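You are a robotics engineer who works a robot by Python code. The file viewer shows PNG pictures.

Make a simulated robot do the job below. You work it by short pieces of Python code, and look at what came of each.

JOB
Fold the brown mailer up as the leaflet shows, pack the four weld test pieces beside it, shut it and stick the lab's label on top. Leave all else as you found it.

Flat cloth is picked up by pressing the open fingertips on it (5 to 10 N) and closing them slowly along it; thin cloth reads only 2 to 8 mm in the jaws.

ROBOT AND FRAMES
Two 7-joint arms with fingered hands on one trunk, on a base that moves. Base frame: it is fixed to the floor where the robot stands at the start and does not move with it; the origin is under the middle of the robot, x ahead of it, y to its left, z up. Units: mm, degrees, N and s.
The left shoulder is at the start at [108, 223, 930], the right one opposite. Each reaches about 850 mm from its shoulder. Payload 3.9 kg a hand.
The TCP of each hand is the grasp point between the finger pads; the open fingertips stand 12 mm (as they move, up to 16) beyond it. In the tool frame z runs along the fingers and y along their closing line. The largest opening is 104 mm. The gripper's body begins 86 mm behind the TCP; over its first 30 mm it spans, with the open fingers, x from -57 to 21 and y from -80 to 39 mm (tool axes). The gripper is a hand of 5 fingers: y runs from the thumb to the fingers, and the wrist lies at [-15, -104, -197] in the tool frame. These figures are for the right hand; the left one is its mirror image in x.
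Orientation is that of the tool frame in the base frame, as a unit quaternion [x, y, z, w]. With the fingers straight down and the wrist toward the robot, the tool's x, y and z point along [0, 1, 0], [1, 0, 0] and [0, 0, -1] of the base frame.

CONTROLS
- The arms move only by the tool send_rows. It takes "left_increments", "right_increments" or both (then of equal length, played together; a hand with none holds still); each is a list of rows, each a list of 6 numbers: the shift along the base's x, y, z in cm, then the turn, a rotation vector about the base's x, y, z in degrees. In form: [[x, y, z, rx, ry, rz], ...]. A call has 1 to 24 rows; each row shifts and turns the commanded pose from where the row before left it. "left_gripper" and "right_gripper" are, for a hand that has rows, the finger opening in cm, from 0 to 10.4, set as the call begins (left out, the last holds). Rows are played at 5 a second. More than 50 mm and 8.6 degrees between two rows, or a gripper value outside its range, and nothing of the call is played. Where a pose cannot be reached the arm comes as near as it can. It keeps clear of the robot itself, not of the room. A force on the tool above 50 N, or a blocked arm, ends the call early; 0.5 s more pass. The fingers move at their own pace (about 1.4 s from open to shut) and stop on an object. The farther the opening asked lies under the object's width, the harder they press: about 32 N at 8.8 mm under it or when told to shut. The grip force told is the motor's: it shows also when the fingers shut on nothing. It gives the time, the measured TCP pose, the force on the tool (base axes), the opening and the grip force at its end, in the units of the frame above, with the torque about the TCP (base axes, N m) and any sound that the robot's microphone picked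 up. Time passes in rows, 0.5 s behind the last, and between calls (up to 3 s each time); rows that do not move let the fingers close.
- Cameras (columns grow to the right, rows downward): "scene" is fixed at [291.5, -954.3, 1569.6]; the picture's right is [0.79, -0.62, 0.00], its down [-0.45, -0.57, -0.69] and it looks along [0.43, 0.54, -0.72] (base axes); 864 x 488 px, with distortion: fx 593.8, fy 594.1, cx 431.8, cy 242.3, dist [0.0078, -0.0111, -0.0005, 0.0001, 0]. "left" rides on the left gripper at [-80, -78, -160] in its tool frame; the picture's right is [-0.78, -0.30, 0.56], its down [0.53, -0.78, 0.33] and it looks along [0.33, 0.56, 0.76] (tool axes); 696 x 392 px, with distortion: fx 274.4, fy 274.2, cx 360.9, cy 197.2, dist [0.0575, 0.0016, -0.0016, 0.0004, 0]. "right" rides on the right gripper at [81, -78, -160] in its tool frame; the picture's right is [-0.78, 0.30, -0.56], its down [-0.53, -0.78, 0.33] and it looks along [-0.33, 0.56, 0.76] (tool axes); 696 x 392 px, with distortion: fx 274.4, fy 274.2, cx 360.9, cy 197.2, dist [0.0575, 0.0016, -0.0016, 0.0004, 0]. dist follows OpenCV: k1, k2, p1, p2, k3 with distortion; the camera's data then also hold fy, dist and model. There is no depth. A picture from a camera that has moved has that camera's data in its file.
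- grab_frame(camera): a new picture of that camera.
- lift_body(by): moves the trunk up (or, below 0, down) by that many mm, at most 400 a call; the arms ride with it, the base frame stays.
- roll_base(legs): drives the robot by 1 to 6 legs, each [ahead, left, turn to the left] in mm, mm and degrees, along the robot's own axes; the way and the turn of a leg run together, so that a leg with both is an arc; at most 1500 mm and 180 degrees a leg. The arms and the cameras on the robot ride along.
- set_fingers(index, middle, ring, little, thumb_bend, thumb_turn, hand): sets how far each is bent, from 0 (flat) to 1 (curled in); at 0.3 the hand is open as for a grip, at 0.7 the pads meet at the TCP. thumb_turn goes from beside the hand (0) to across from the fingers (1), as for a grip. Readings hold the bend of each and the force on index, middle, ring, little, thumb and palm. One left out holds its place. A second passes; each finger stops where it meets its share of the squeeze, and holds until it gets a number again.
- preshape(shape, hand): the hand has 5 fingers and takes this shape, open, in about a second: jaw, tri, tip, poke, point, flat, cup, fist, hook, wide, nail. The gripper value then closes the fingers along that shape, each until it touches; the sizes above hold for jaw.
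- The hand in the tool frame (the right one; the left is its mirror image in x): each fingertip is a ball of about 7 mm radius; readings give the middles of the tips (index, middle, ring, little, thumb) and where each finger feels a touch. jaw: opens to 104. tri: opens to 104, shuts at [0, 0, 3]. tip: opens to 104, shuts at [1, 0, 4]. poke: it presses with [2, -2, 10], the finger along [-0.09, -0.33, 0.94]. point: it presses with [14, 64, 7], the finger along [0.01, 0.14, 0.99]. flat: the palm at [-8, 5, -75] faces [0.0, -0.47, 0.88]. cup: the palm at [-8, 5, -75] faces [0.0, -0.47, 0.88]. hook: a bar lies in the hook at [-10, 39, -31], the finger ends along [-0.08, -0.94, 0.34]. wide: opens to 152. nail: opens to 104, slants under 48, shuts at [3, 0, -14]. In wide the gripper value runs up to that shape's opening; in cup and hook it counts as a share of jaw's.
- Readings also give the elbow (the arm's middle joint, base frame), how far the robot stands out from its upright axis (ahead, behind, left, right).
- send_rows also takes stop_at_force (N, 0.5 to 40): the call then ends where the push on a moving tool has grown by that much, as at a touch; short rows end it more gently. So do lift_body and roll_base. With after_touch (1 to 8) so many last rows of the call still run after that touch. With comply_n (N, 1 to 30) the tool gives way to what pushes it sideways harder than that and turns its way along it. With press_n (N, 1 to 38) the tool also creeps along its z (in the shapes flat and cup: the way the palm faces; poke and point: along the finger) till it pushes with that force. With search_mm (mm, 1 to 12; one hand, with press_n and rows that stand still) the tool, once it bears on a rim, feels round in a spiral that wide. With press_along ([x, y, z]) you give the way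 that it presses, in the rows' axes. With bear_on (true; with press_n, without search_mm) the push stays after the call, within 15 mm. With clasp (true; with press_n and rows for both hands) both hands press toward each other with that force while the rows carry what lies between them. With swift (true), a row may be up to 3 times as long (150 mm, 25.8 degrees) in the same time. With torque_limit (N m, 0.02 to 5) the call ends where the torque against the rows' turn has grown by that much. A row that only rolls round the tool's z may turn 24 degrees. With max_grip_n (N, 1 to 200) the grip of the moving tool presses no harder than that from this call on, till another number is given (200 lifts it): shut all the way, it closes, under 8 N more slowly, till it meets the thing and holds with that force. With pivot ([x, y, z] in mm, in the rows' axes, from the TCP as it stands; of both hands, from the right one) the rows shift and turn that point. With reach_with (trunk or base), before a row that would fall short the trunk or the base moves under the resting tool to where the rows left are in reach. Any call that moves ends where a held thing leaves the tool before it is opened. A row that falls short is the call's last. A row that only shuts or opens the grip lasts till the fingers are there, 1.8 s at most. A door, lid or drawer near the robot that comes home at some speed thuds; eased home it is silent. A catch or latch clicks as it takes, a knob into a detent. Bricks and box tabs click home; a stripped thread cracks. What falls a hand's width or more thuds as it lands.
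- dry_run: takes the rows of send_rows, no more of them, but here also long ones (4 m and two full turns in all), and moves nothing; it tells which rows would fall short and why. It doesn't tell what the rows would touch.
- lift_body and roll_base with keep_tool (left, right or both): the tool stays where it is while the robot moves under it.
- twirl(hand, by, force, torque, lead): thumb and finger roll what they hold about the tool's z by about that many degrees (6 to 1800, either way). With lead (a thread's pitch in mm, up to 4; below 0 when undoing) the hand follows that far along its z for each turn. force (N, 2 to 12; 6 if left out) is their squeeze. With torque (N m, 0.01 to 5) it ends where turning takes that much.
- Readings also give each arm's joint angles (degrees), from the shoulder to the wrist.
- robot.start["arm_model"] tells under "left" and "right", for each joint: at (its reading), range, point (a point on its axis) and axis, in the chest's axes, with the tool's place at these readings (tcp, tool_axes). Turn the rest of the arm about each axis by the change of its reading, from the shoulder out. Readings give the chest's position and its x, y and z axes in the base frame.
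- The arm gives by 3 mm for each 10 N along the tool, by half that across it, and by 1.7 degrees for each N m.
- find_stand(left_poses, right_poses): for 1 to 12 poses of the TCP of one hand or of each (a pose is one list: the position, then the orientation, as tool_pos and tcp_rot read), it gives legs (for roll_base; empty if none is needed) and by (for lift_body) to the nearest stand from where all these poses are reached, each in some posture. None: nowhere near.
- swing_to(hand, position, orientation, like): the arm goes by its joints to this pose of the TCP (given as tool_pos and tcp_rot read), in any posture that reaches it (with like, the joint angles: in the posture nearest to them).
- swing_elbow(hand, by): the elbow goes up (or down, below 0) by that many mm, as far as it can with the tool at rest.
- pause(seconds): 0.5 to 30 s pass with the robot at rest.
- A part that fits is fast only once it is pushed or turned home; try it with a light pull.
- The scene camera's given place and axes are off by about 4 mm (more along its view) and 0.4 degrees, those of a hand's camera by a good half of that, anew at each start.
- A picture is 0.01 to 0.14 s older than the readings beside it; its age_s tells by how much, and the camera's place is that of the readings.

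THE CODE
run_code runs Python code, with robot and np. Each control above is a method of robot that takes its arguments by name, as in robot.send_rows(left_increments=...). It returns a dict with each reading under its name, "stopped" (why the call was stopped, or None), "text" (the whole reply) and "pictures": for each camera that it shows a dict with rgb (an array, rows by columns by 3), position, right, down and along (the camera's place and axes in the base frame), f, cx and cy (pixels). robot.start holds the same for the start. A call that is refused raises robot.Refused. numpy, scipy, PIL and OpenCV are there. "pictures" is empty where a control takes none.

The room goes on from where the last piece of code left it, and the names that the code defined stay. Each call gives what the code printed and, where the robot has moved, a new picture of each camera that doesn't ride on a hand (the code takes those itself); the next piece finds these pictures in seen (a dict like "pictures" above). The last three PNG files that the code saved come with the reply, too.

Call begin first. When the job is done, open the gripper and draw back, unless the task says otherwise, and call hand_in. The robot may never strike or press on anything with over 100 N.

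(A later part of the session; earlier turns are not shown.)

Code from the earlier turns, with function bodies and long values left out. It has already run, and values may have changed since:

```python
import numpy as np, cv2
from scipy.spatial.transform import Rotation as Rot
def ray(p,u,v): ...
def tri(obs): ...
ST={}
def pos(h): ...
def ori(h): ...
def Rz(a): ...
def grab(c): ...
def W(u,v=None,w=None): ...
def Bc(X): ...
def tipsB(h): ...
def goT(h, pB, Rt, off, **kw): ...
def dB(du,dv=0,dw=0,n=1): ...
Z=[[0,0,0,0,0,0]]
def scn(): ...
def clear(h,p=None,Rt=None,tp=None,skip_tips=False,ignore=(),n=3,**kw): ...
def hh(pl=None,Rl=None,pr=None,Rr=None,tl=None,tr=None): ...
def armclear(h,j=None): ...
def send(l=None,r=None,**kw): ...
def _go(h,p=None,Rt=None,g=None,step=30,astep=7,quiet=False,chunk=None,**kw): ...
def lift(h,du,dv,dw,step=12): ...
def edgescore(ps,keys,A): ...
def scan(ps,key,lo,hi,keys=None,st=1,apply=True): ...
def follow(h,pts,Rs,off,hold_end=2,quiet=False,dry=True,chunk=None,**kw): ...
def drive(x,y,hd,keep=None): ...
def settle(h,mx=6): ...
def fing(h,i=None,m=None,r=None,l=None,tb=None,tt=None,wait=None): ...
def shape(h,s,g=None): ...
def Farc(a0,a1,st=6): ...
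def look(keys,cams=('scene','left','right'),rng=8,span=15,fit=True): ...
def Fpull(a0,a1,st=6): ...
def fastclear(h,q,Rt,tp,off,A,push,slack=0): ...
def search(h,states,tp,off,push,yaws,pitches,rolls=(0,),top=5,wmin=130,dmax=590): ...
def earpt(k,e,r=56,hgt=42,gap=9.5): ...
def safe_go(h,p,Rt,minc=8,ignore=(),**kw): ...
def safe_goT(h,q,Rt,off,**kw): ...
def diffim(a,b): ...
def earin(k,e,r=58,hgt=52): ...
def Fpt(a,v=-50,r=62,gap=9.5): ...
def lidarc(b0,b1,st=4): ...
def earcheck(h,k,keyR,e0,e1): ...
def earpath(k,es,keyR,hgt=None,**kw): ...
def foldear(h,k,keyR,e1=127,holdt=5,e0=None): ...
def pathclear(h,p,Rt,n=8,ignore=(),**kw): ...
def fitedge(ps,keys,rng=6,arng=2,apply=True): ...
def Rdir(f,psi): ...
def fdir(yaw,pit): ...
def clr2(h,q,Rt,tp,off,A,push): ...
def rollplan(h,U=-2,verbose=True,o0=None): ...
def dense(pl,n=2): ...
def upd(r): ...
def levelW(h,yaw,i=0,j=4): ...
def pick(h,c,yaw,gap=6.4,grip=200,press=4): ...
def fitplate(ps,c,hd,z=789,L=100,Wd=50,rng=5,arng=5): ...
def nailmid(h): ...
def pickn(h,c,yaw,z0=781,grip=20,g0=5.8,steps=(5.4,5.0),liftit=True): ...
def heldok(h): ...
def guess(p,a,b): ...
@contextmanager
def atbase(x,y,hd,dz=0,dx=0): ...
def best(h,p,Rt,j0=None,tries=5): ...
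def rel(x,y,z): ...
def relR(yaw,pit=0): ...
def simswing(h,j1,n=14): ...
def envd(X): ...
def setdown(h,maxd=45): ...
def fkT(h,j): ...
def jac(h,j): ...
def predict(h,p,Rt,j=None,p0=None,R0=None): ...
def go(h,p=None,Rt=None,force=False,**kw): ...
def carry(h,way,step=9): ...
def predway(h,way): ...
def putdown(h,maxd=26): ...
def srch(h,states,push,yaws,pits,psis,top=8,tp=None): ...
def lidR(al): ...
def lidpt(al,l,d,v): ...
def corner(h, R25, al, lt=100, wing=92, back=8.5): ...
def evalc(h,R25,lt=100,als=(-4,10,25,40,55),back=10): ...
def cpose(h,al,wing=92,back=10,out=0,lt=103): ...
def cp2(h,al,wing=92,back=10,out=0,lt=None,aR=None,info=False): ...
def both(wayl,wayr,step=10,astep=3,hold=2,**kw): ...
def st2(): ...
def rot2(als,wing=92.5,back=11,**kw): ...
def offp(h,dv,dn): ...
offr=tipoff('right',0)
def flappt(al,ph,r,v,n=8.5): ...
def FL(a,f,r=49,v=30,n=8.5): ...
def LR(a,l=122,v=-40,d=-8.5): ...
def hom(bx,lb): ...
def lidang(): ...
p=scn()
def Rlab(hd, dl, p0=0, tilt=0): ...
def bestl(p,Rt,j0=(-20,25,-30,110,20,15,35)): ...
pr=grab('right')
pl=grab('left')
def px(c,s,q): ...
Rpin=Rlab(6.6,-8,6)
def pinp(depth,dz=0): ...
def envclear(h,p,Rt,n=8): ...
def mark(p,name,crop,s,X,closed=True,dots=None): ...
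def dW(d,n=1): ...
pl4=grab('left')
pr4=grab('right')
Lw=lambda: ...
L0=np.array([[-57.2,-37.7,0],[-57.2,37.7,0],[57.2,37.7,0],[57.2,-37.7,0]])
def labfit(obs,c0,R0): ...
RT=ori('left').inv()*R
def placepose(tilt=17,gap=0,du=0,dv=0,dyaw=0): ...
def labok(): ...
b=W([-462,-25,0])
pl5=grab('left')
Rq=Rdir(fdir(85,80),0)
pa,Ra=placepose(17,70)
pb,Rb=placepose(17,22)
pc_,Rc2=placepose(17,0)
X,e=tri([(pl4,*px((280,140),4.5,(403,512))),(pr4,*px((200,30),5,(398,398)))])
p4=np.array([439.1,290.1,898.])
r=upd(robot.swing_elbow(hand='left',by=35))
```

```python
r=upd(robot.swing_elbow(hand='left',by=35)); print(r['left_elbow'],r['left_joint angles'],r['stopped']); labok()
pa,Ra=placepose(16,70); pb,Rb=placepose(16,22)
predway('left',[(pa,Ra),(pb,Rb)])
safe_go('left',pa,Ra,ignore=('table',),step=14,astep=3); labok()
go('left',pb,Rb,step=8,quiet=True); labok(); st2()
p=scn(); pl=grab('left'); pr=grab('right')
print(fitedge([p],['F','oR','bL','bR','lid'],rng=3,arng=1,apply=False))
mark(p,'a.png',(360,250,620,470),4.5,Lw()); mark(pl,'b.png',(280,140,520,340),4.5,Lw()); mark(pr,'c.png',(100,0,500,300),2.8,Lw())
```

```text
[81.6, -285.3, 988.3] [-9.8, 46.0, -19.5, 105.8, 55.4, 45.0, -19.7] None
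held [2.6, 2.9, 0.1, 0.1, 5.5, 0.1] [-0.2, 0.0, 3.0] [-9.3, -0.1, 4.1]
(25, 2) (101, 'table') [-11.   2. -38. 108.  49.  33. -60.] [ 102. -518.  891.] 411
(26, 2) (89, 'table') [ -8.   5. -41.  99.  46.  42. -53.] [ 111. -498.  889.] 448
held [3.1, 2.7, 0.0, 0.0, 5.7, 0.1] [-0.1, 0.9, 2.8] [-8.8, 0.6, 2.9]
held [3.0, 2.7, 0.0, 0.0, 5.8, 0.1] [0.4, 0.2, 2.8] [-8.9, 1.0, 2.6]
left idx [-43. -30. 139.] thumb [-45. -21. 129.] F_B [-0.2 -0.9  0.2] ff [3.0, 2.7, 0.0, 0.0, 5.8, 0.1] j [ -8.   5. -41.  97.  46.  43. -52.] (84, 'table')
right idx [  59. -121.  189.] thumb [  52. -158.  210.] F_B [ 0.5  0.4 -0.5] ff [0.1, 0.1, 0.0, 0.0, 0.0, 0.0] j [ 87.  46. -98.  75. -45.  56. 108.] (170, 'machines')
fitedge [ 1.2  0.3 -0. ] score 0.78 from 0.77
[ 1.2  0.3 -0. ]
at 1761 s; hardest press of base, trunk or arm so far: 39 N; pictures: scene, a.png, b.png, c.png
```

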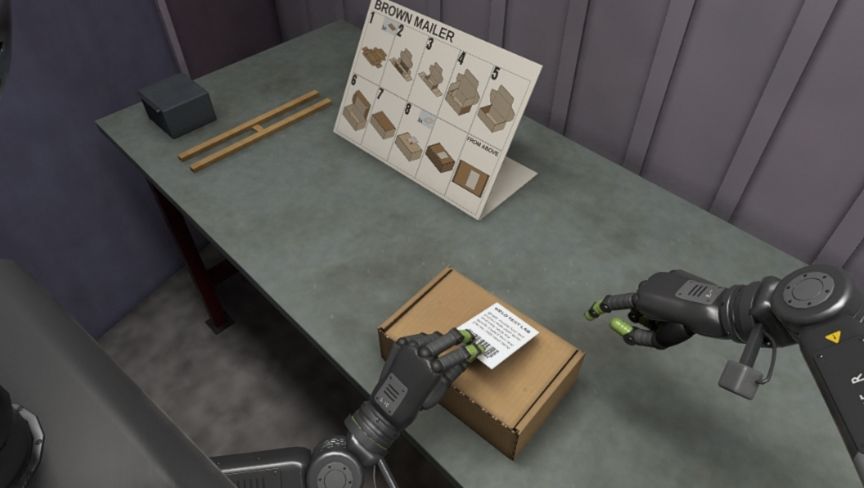

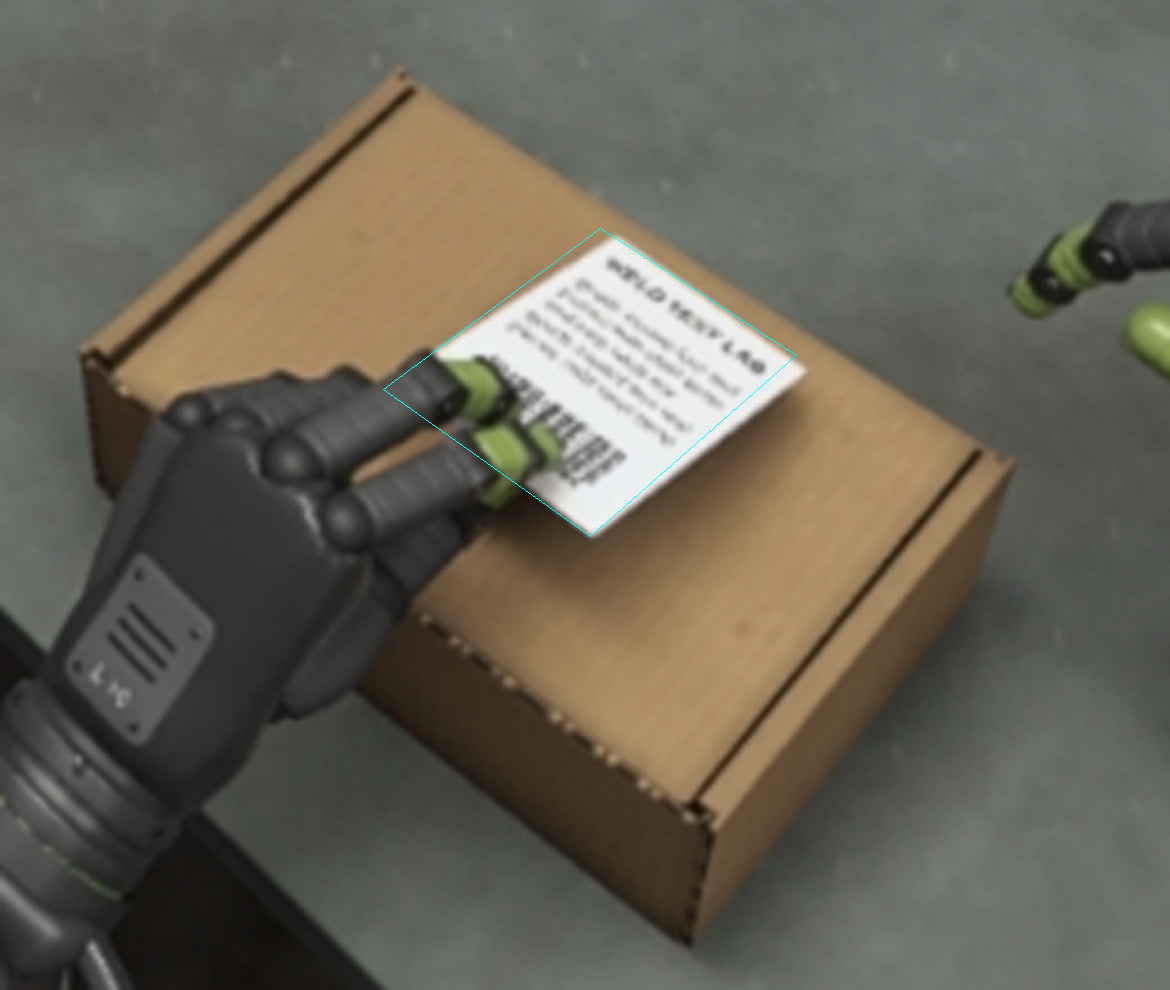

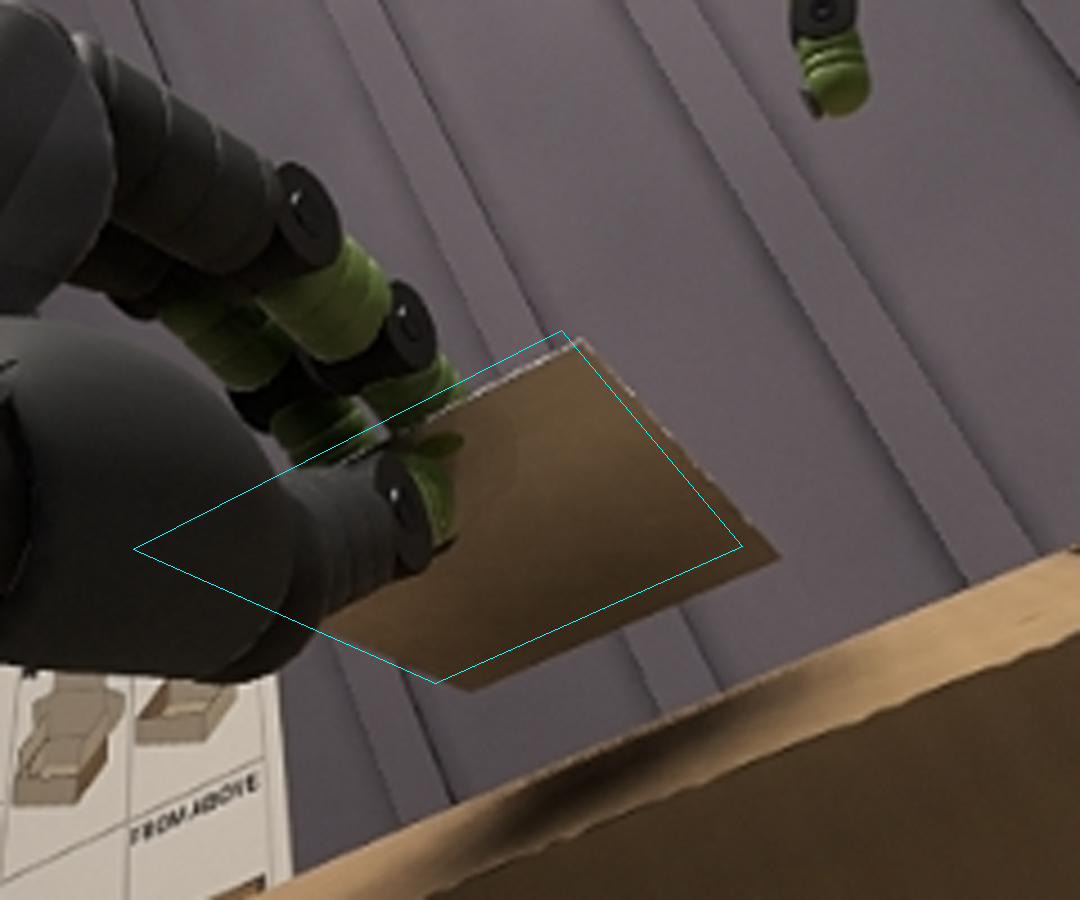

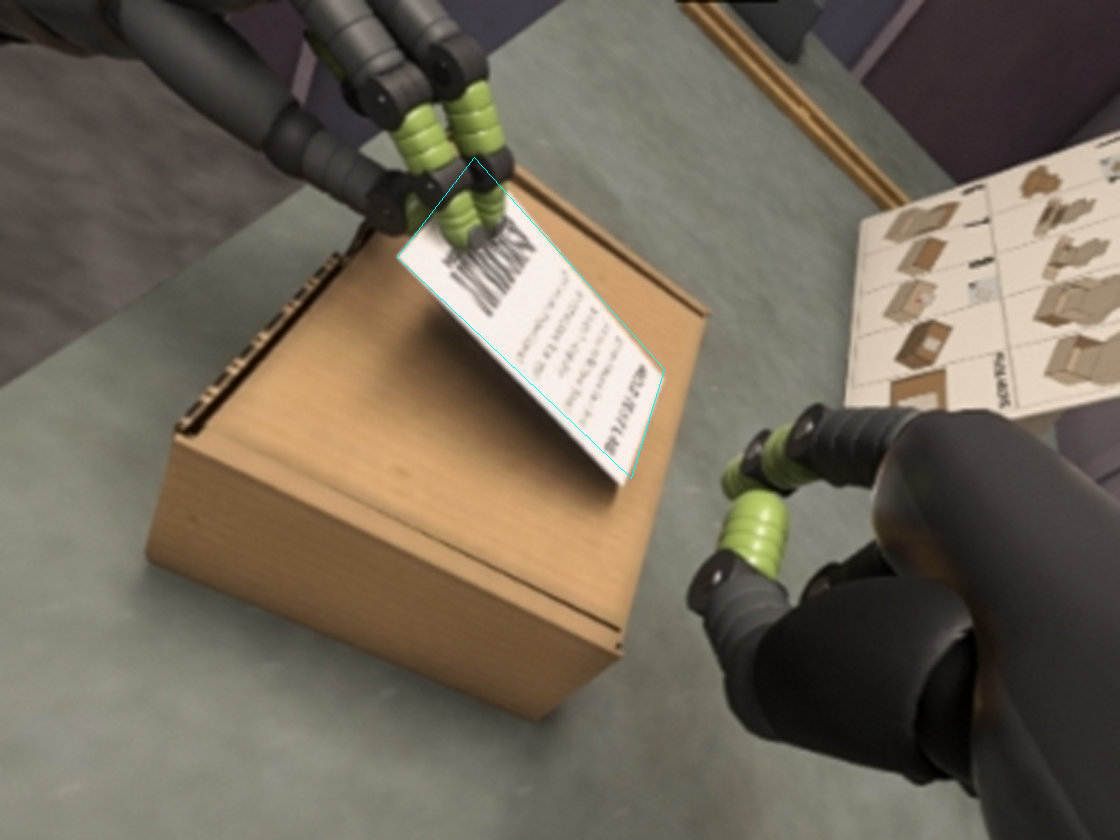

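```python
obs=[(p,0,px((360,250),4.5,(593,537))),(p,2,px((360,250),4.5,(615,234))),(p,3,px((360,250),4.5,(808,370))),
     (pl,0,px((280,140),4.5,(582,338))),(pl,3,px((280,140),4.5,(781,556))),(pl,2,px((280,140),4.5,(470,692))),
     (pr,0,px((100,0),2.8,(397,258))),(pr,2,px((100,0),2.8,(665,375))),(pr,3,px((100,0),2.8,(622,488)))]
c,R=labfit(obs,Lw().mean(0),ori('left')*RT); print(Bc(c+R.apply(L0)).round(1))
cT=ori('left').inv().apply(c-pos('left')); RT=ori('left').inv()*R; Lt=cT+RT.apply(L0)
pb,Rb=placepose(16.5,6); go('left',pb,Rb,step=4,astep=1,quiet=True); labok(); st2()
p=scn(); pl=grab('left'); pr=grab('right'); print(Bc(Lw()).round(1))
mark(p,'a.png',(360,250,620,470),4.5,Lw()); mark(pl,'b.png',(280,140,520,340),4.5,Lw()); mark(pr,'c.png',(200,30,400,230),5,Lw())
```

```text
c [ 640.9 -639.7  899.7] ypr [ 9.6 17.5  1.5] res 2.47
[[-53.9 -58.7 135. ]
 [-51.   16.7 136.9]
 [ 58.   13.4 102.4]
 [ 55.2 -61.9 100.5]]
held [3.1, 2.7, 0.0, 0.0, 5.8, 0.1] [0.6, 0.2, 3.0] [-9.4, 0.4, 3.4]
left idx [-45. -30. 125.] thumb [-48. -23. 114.] F_B [ 0.8 -0.3 -0.3] ff [3.1, 2.7, 0.0, 0.0, 5.8, 0.1] j [ -8.   4. -42.  92.  44.  49. -50.] (76, 'table')
right idx [  59. -121.  189.] thumb [  52. -157.  210.] F_B [0.4 0.  0.5] ff [0.1, 0.0, 0.0, 0.0, 0.1, 0.0] j [ 87.  46. -98.  75. -45.  56. 108.] (170, 'machines')
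[[-54.  -59.3 121.5]
 [-54.3  16.1 121.1]
 [ 55.3  16.3  88.4]
 [ 55.6 -59.1  88.8]]
at 1763 s; hardest press of base, trunk or arm so far: 39 N; pictures: scene, a.png, b.png, c.png
```

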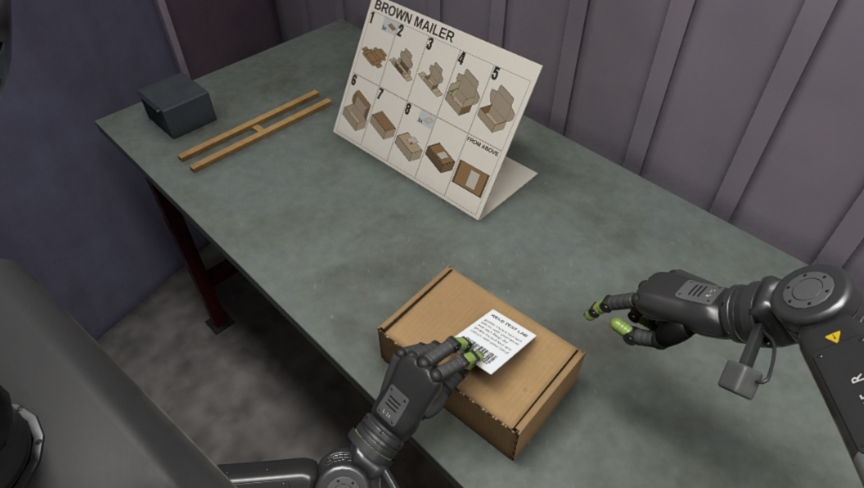

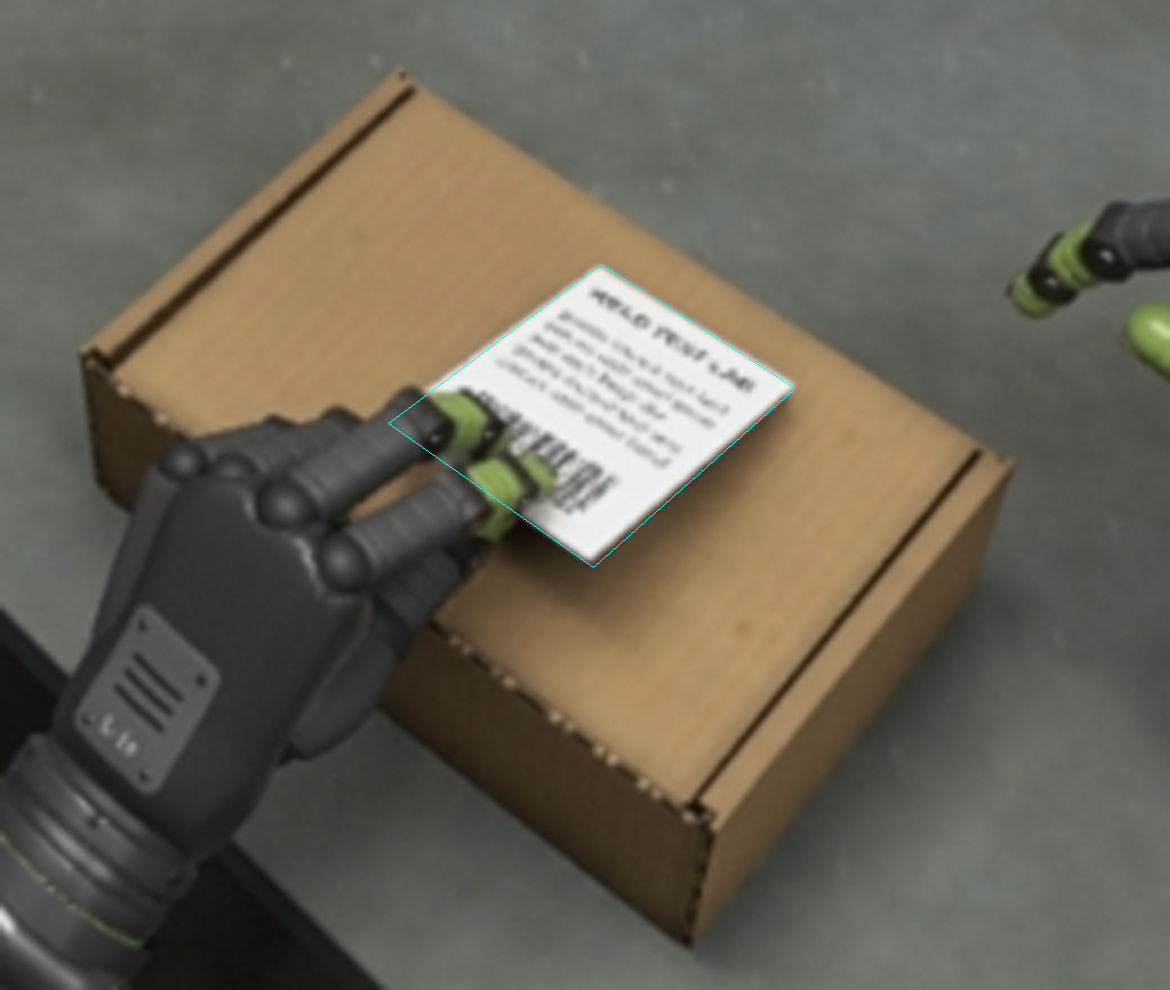

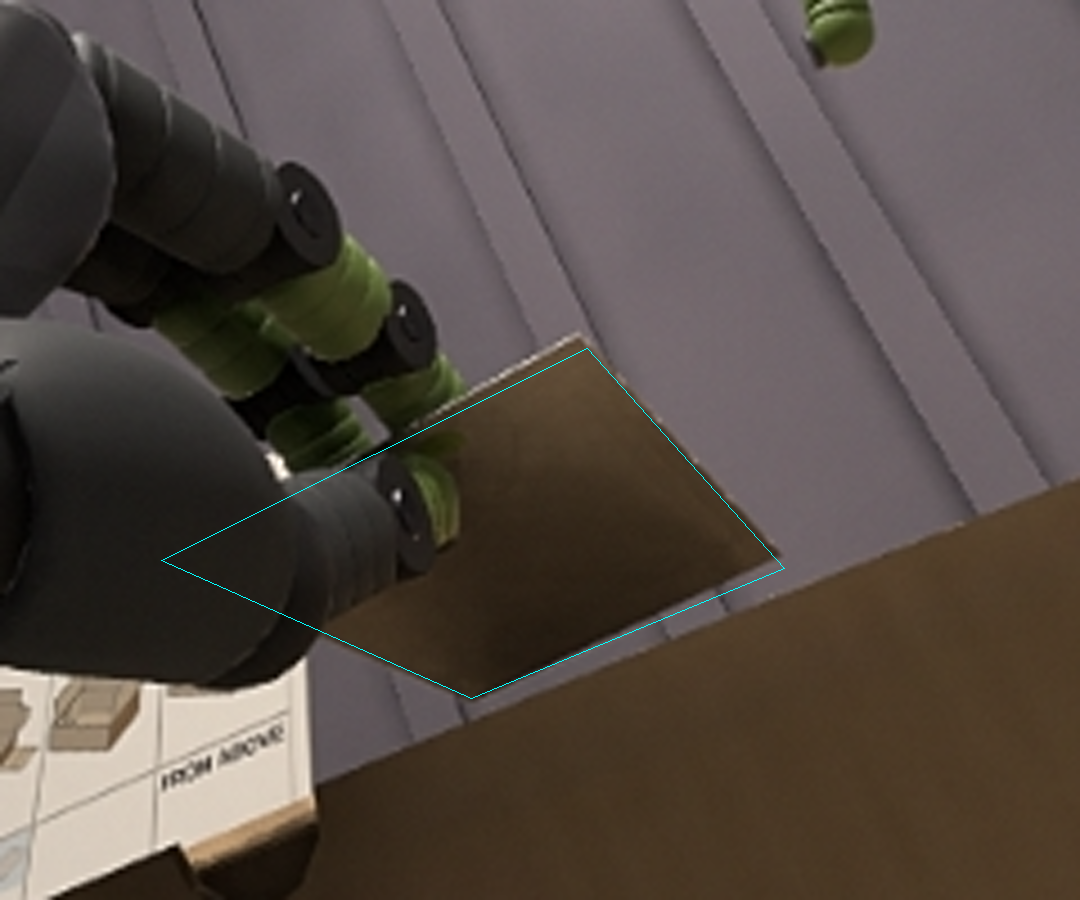

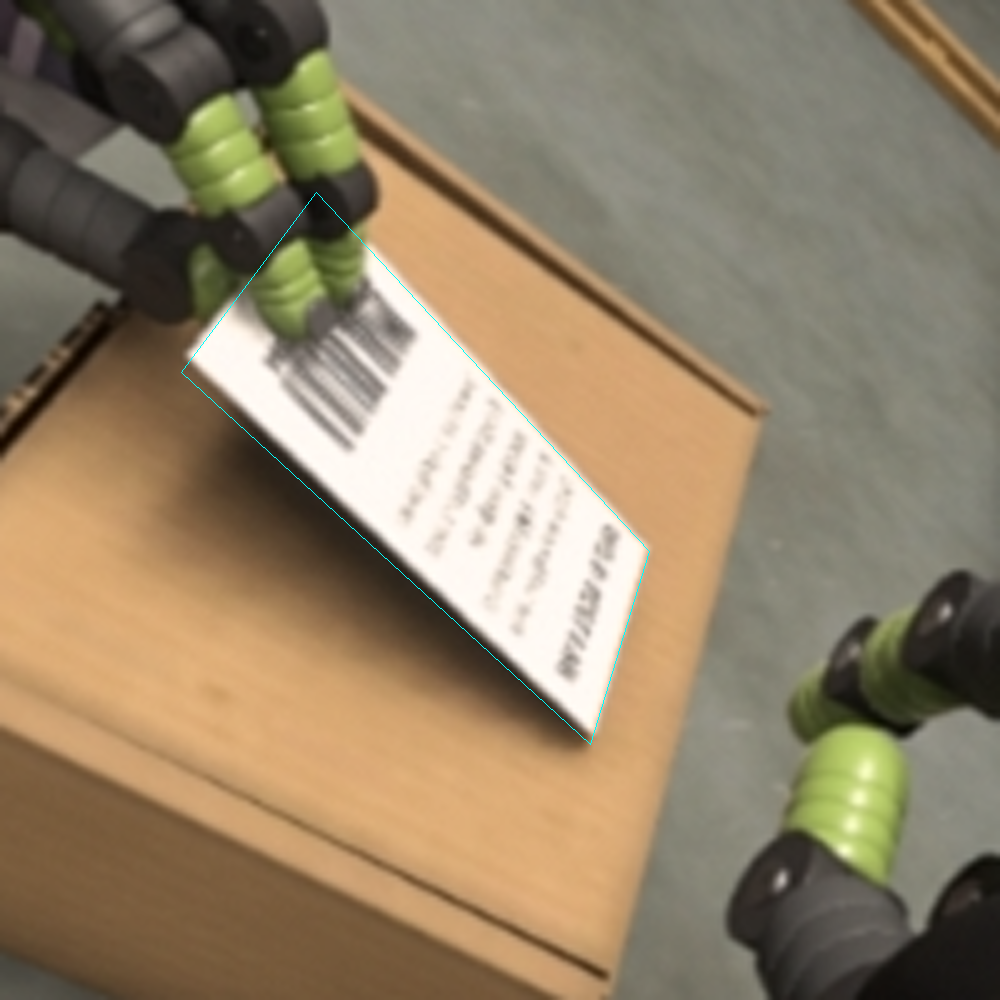

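```python
r=send(l=dB(0.5,0.5,-8,8)+Z*2,stop_at_force=2); labok(); print(Bc(pos('left')).round(1))
safe_goT('right',[47,-24,125],Rq,offr,minc=8); print(hh(),clear('right'))
goT('right',[46,-21,101],Rq,offr,step=4,quiet=True); st2()
p=scn(); pl=grab('left'); pr=grab('right')
tgt=W(np.array([[-58.4,-58.2,80.5],[-58.4,17.2,80.5],[56,17.2,83.5],[56,-58.2,83.5]]))
mark(p,'a.png',(360,250,620,470),4.5,tgt); mark(pl,'b.png',(280,140,520,340),4.5,None); mark(pr,'c.png',(170,30,420,260),4.4,tgt)
```

```text
t=1765 stopped=None
  left pos [ 593.4 -648.6  893.7] F [ 0.4 -0.5  0.7] gap 0.0 gf 6.5 ff [2.8, 3.2, 0.0, 0.0, 6.1, 0.1]
  TEXT: left joints allow a turn about the tool's z of: [250.0, -10.0] | hardest press of base, trunk or arm so far: 39 N | stops so far: 4
held [2.8, 3.2, 0.0, 0.0, 6.1, 0.1] [-0.5, 0.6, 3.3] [-9.2, 1.4, 3.5]
[-46.3 -22.  112.7]
(74, 'tip', 'tip') [(35, 'lid', 'tip'), (47, 'B', 'tip'), (51, 'bR', 'tip_ip')]
left idx [-43. -31. 119.] thumb [-44. -23. 106.] F_B [0.5 1.5 1.1] ff [2.8, 3.3, 0.1, 0.0, 6.1, 0.1] j [ -7.   4. -42.  90.  44.  50. -49.] (72, 'table')
right idx [ 46. -20. 101.] thumb [ 39. -57. 122.] F_B [-0.9  0.8  0.8] ff [0.0, 0.0, 0.0, 0.0, 0.1, 0.0] j [  78.   33. -100.   74.  -49.   42.  110.] (208, 'machines')
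at 1768 s; hardest press of base, trunk or arm so far: 39 N; pictures: scene, a.png, b.png, c.png
```

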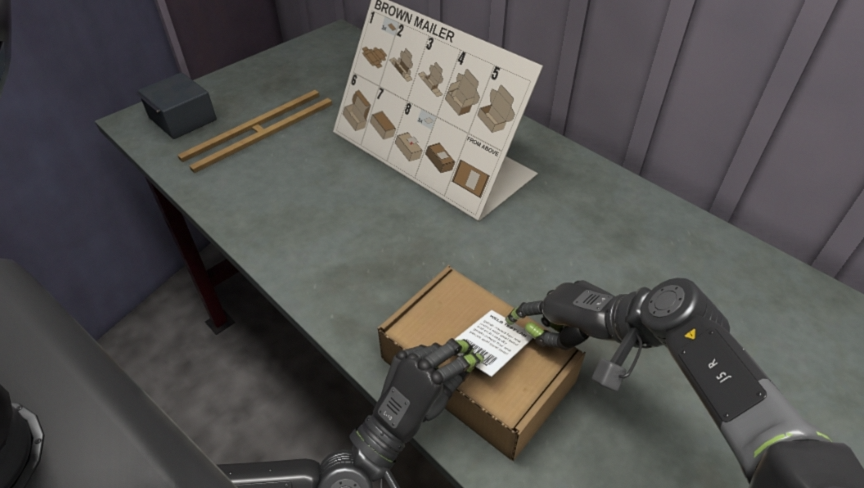

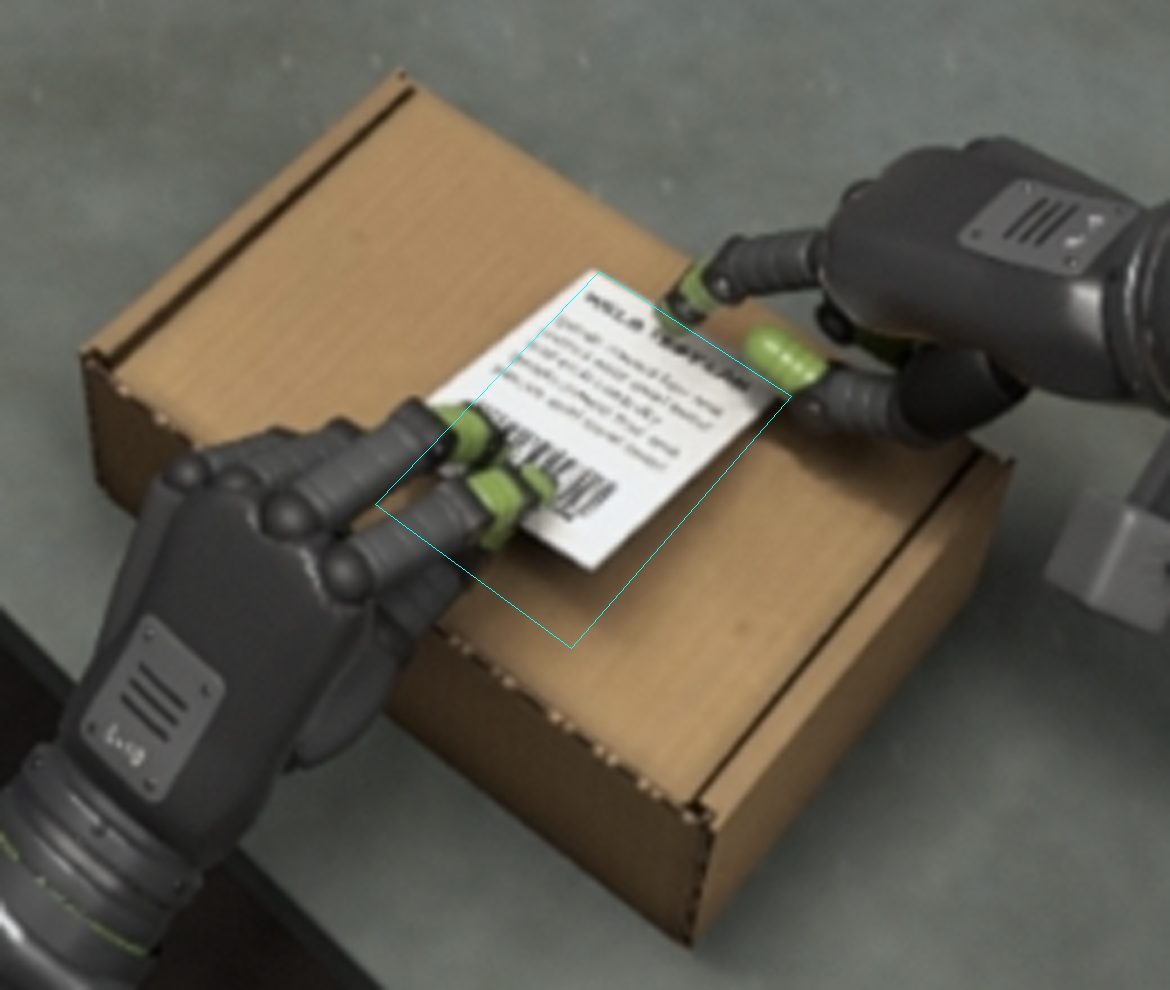

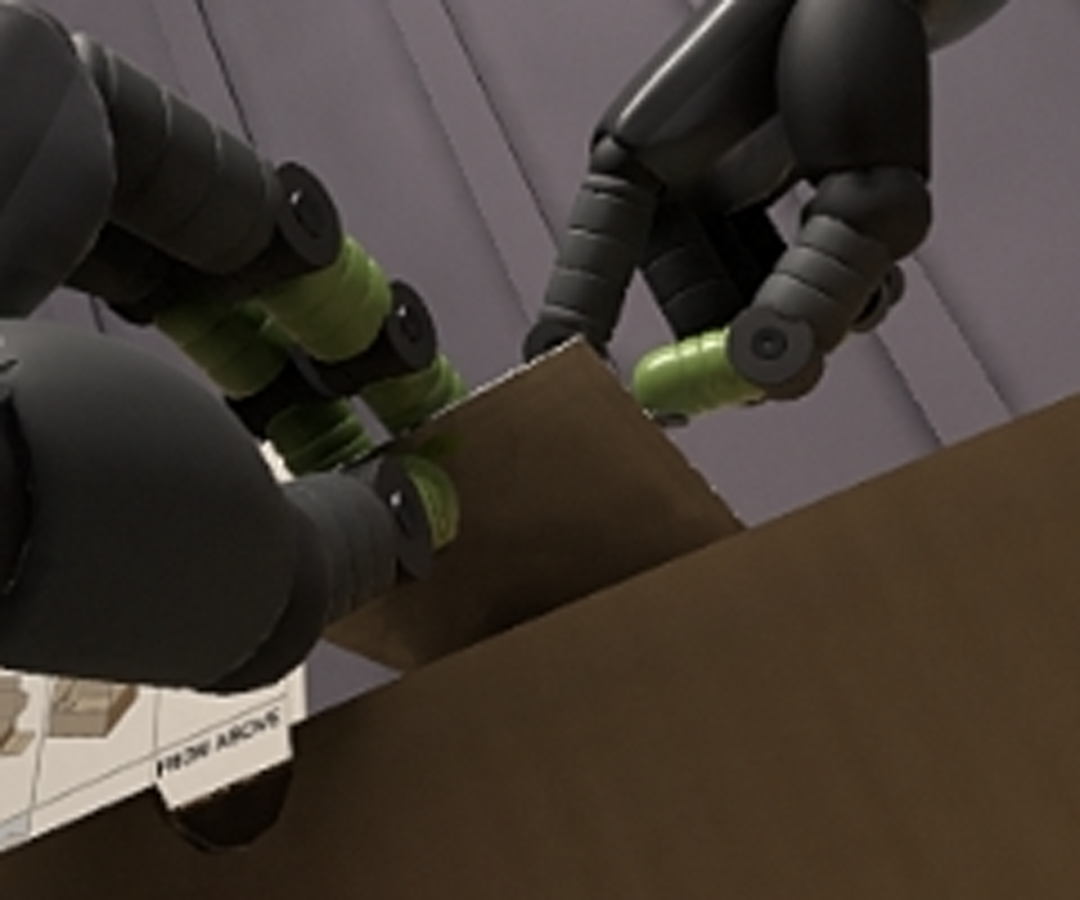

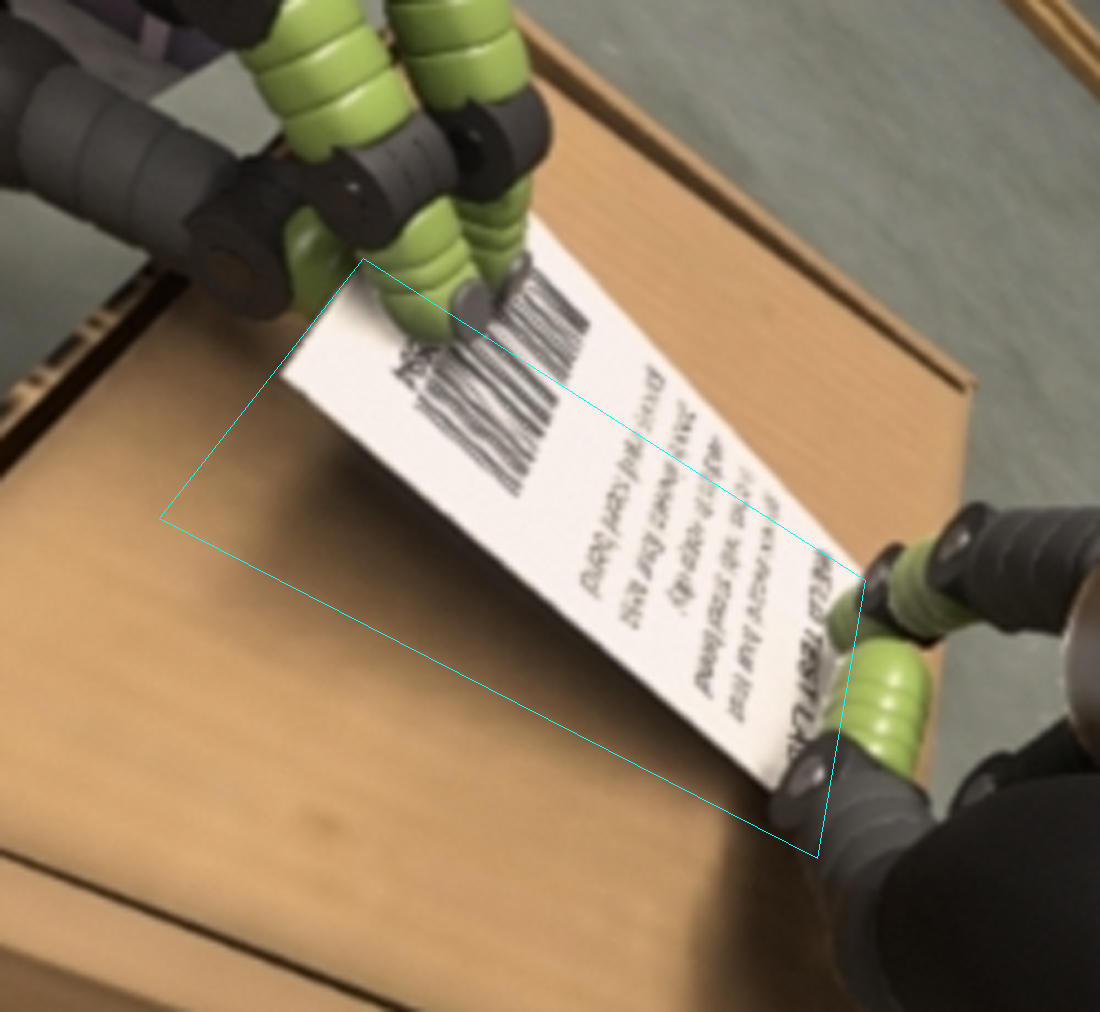

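```python
r=send(l=dB(-1,0,-4,4)+Z*2,stop_at_force=2,quiet=True); labok(); print(Bc(pos('left')).round(1),r['stopped'])
for i in range(14):
    r=send(r=dB(0,0,-1,1)+Z*1,quiet=True); f=r['right_finger forces'][0]; print(tipsB('right')[0].round(1),f,r['left_finger forces'],r.get('heard'))
    if f>1.0: break
pr=grab('right'); p=scn(); mark(p,'a.png',(360,250,620,470),4.5,tgt); mark(pr,'c.png',(170,30,420,260),4.4,tgt)
```

```text
held [2.8, 3.4, 0.0, 0.0, 6.0, 0.0] [0.3, -0.4, 3.4] [-8.4, -0.1, 3.2]
[-48.8 -21.7 108. ] None
[ 45.7 -20.5 100.1] 0.0 [2.8, 3.2, 0.0, 0.1, 6.1, 0.0] None
[ 46.9 -18.7  99. ] 0.1 [2.9, 3.3, 0.1, 0.0, 5.9, 0.0] None
[ 46.  -19.   98.9] 0.0 [2.8, 3.1, 0.0, 0.0, 6.0, 0.1] None
[ 45.4 -19.2  97.8] 0.1 [2.8, 3.1, 0.1, 0.0, 6.0, 0.0] None
[ 45.3 -19.6  96.7] 0.0 [2.9, 3.2, 0.1, 0.0, 5.9, 0.1] None
[ 45.8 -19.   96.4] 0.0 [2.9, 3.2, 0.0, 0.0, 5.9, 0.1] None
[ 45.7 -19.6  93.1] 0.0 [2.7, 3.1, 0.0, 0.0, 6.0, 0.0] None
[ 46.3 -18.5  93.3] 0.1 [2.8, 3.2, 0.0, 0.0, 5.9, 0.0] None
[ 47.4 -18.   92.1] 0.1 [2.7, 3.3, 0.0, 0.1, 5.8, 0.0] None
[ 47.  -18.7  92.9] 0.4 [2.4, 3.4, 0.0, 0.1, 5.8, 0.0] None
[ 47.7 -20.1  92.1] 0.8 [2.6, 3.8, 0.0, 0.1, 6.6, 0.0] None
[ 44.8 -19.6  90.3] 0.9 [2.6, 3.7, 0.1, 0.1, 6.6, 0.1] None
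[ 44.5 -19.4  89.7] 2.0 [2.7, 3.7, 0.0, 0.1, 6.5, 0.0] None
at 1777 s; hardest press of base, trunk or arm so far: 39 N; pictures: scene, a.png, c.png
```

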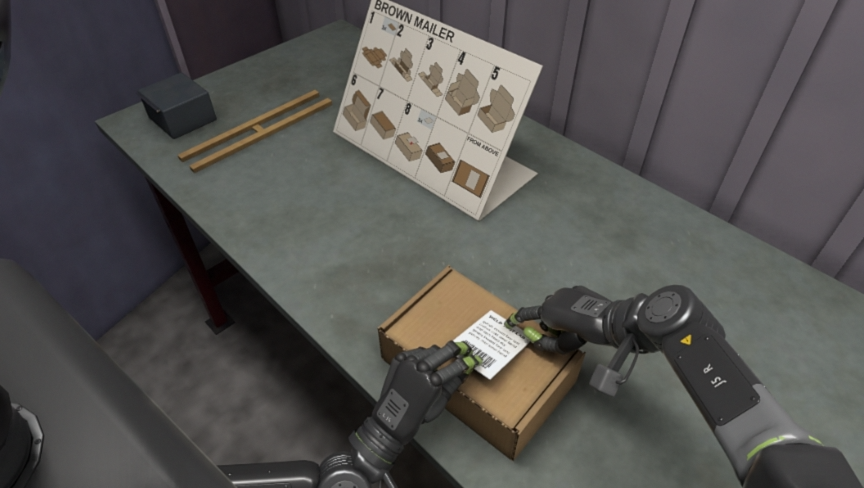

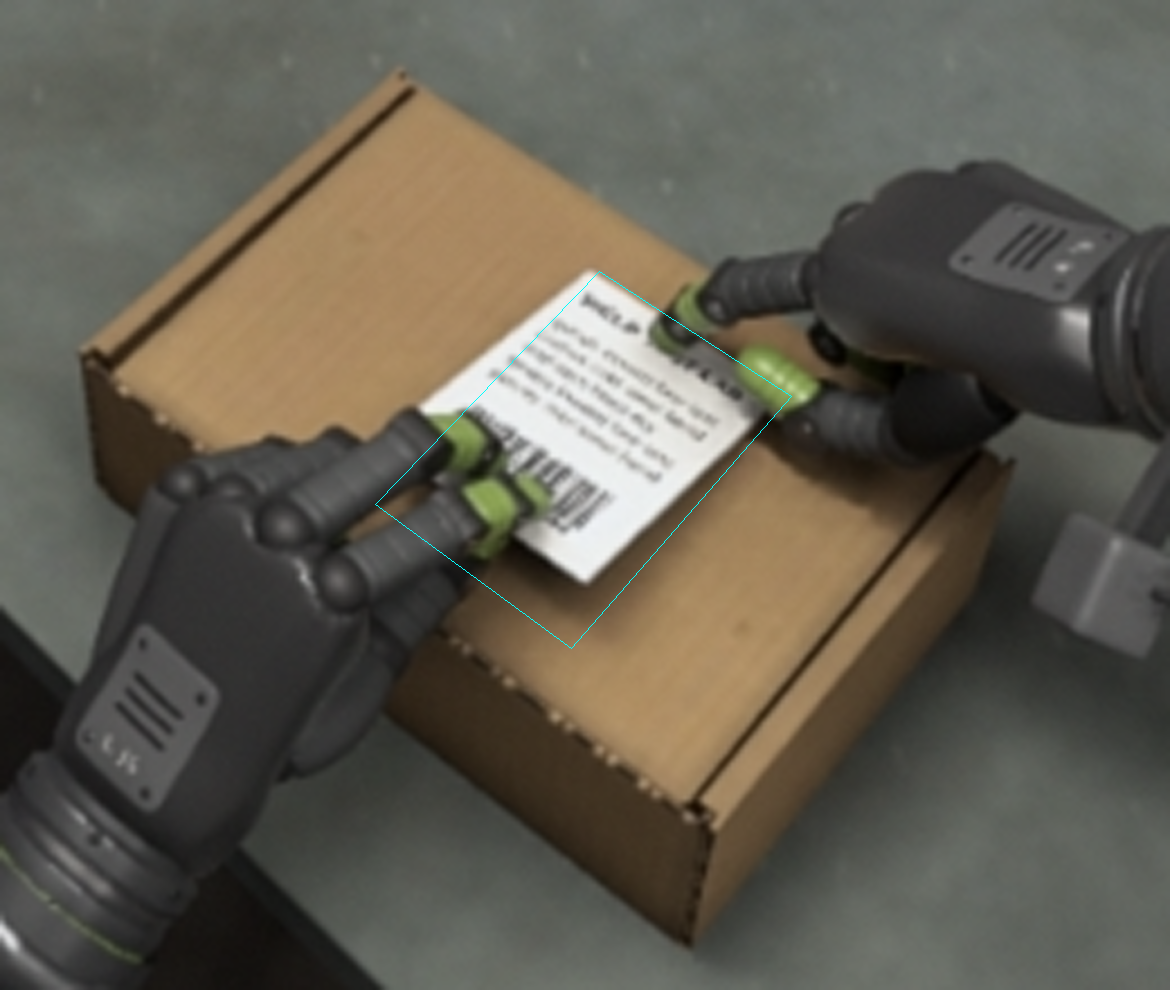

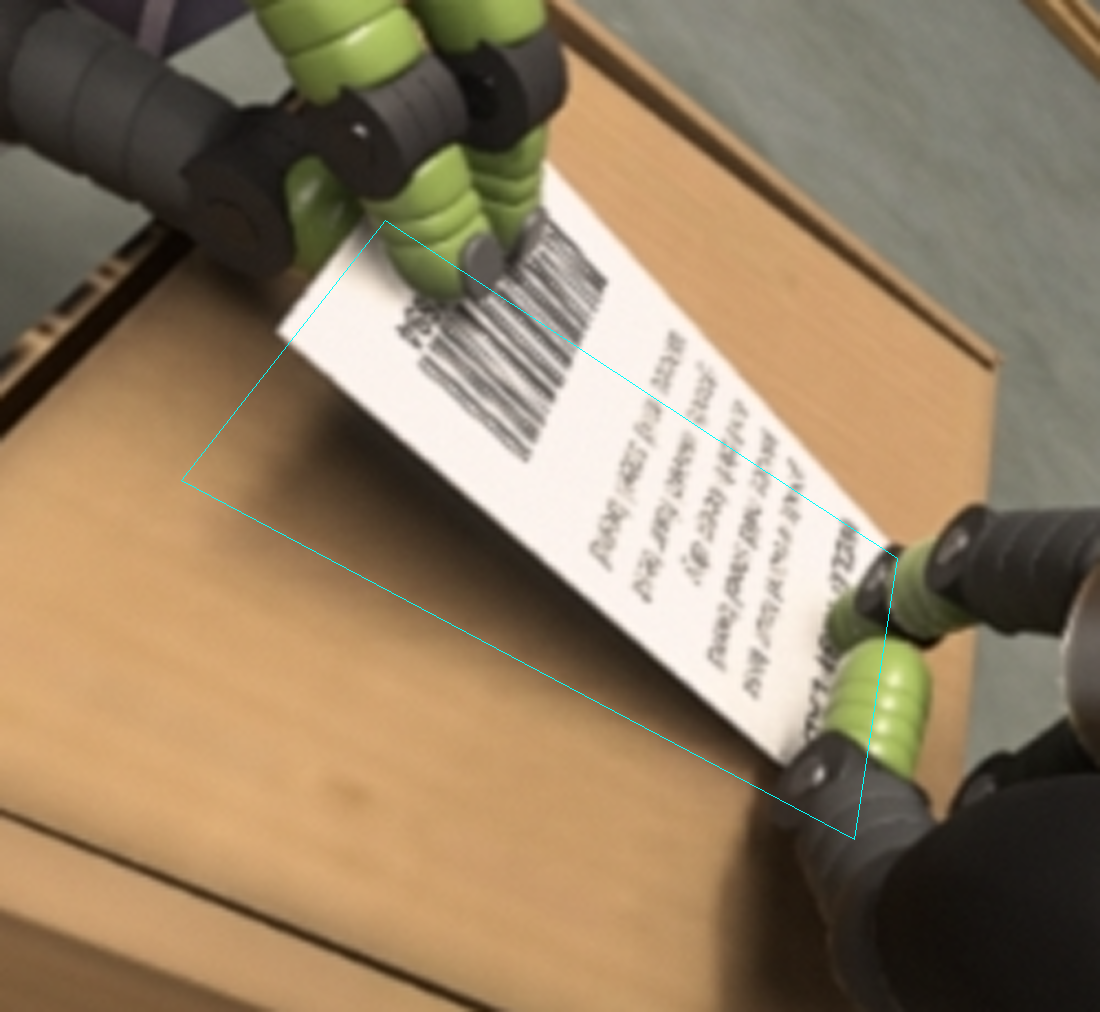

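```python
r=send(l=dB(0,0,3,3)+Z*3,lg=0.9,quiet=True); print(r['stopped']); st2()
for i in range(6):
    r=send(l=dB(-4,0,0.3,2),quiet=True); print(Bc(pos('left')).round(1),r['left_finger forces'],r['right_finger forces'][0],r['stopped'],r.get('heard'))
send(l=dB(-20,0,8,3)+Z*2,quiet=True); st2()
pr=grab('right'); p=scn(); mark(p,'a.png',(360,250,620,470),4.5,tgt); mark(pr,'c.png',(170,30,420,260),4.4,tgt)
```

```text
None
left idx [-42. -30. 121.] thumb [-46. -22. 100.] F_B [-0.4  0.7 -0.7] ff [0.0, 0.0, 0.0, 0.0, 0.2, 0.0] j [ -7.   4. -42.  90.  44.  50. -49.] (72, 'table')
right idx [ 47. -21.  91.] thumb [ 40. -55. 111.] F_B [-0.1 -0.3  2.2] ff [2.4, 0.0, 0.1, 0.1, 0.1, 0.1] j [  77.   33. -100.   72.  -48.   42.  109.] (202, 'table')
[-51.  -21.4 111.9] [0.0, 0.0, 0.0, 0.1, 0.3, 0.1] 2.7 None None
[-56.6 -20.7 112.1] [0.0, 0.0, 0.0, 0.1, 0.1, 0.0] 2.4 None None
[-61.3 -21.3 111.3] [0.0, 0.0, 0.0, 0.1, 0.2, 0.0] 1.8 None None
[-64.9 -20.5 112.2] [0.0, 0.0, 0.1, 0.1, 0.1, 0.1] 1.4 None None
[-68.5 -22.8 112.5] [0.0, 0.0, 0.0, 0.0, 0.1, 0.1] 0.3 None None
[-72.6 -20.7 113. ] [0.0, 0.0, 0.0, 0.0, 0.0, 0.0] 0.0 None None
left idx [-87. -30. 133.] thumb [-92. -22. 110.] F_B [-0.1  0.3  0.9] ff [0.0, 0.0, 0.1, 0.0, 0.1, 0.0] j [-13.   6. -45.  97.  43.  52. -52.] (117, 'table')
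right idx [ 47. -20.  91.] thumb [ 39. -55. 112.] F_B [-0.9 -0.2 -0.2] ff [0.0, 0.0, 0.0, 0.1, 0.1, 0.0] j [  77.   32. -100.   72.  -49.   42.  109.] (201, 'table')
at 1785 s; hardest press of base, trunk or arm so far: 39 N; pictures: scene, a.png, c.png
```

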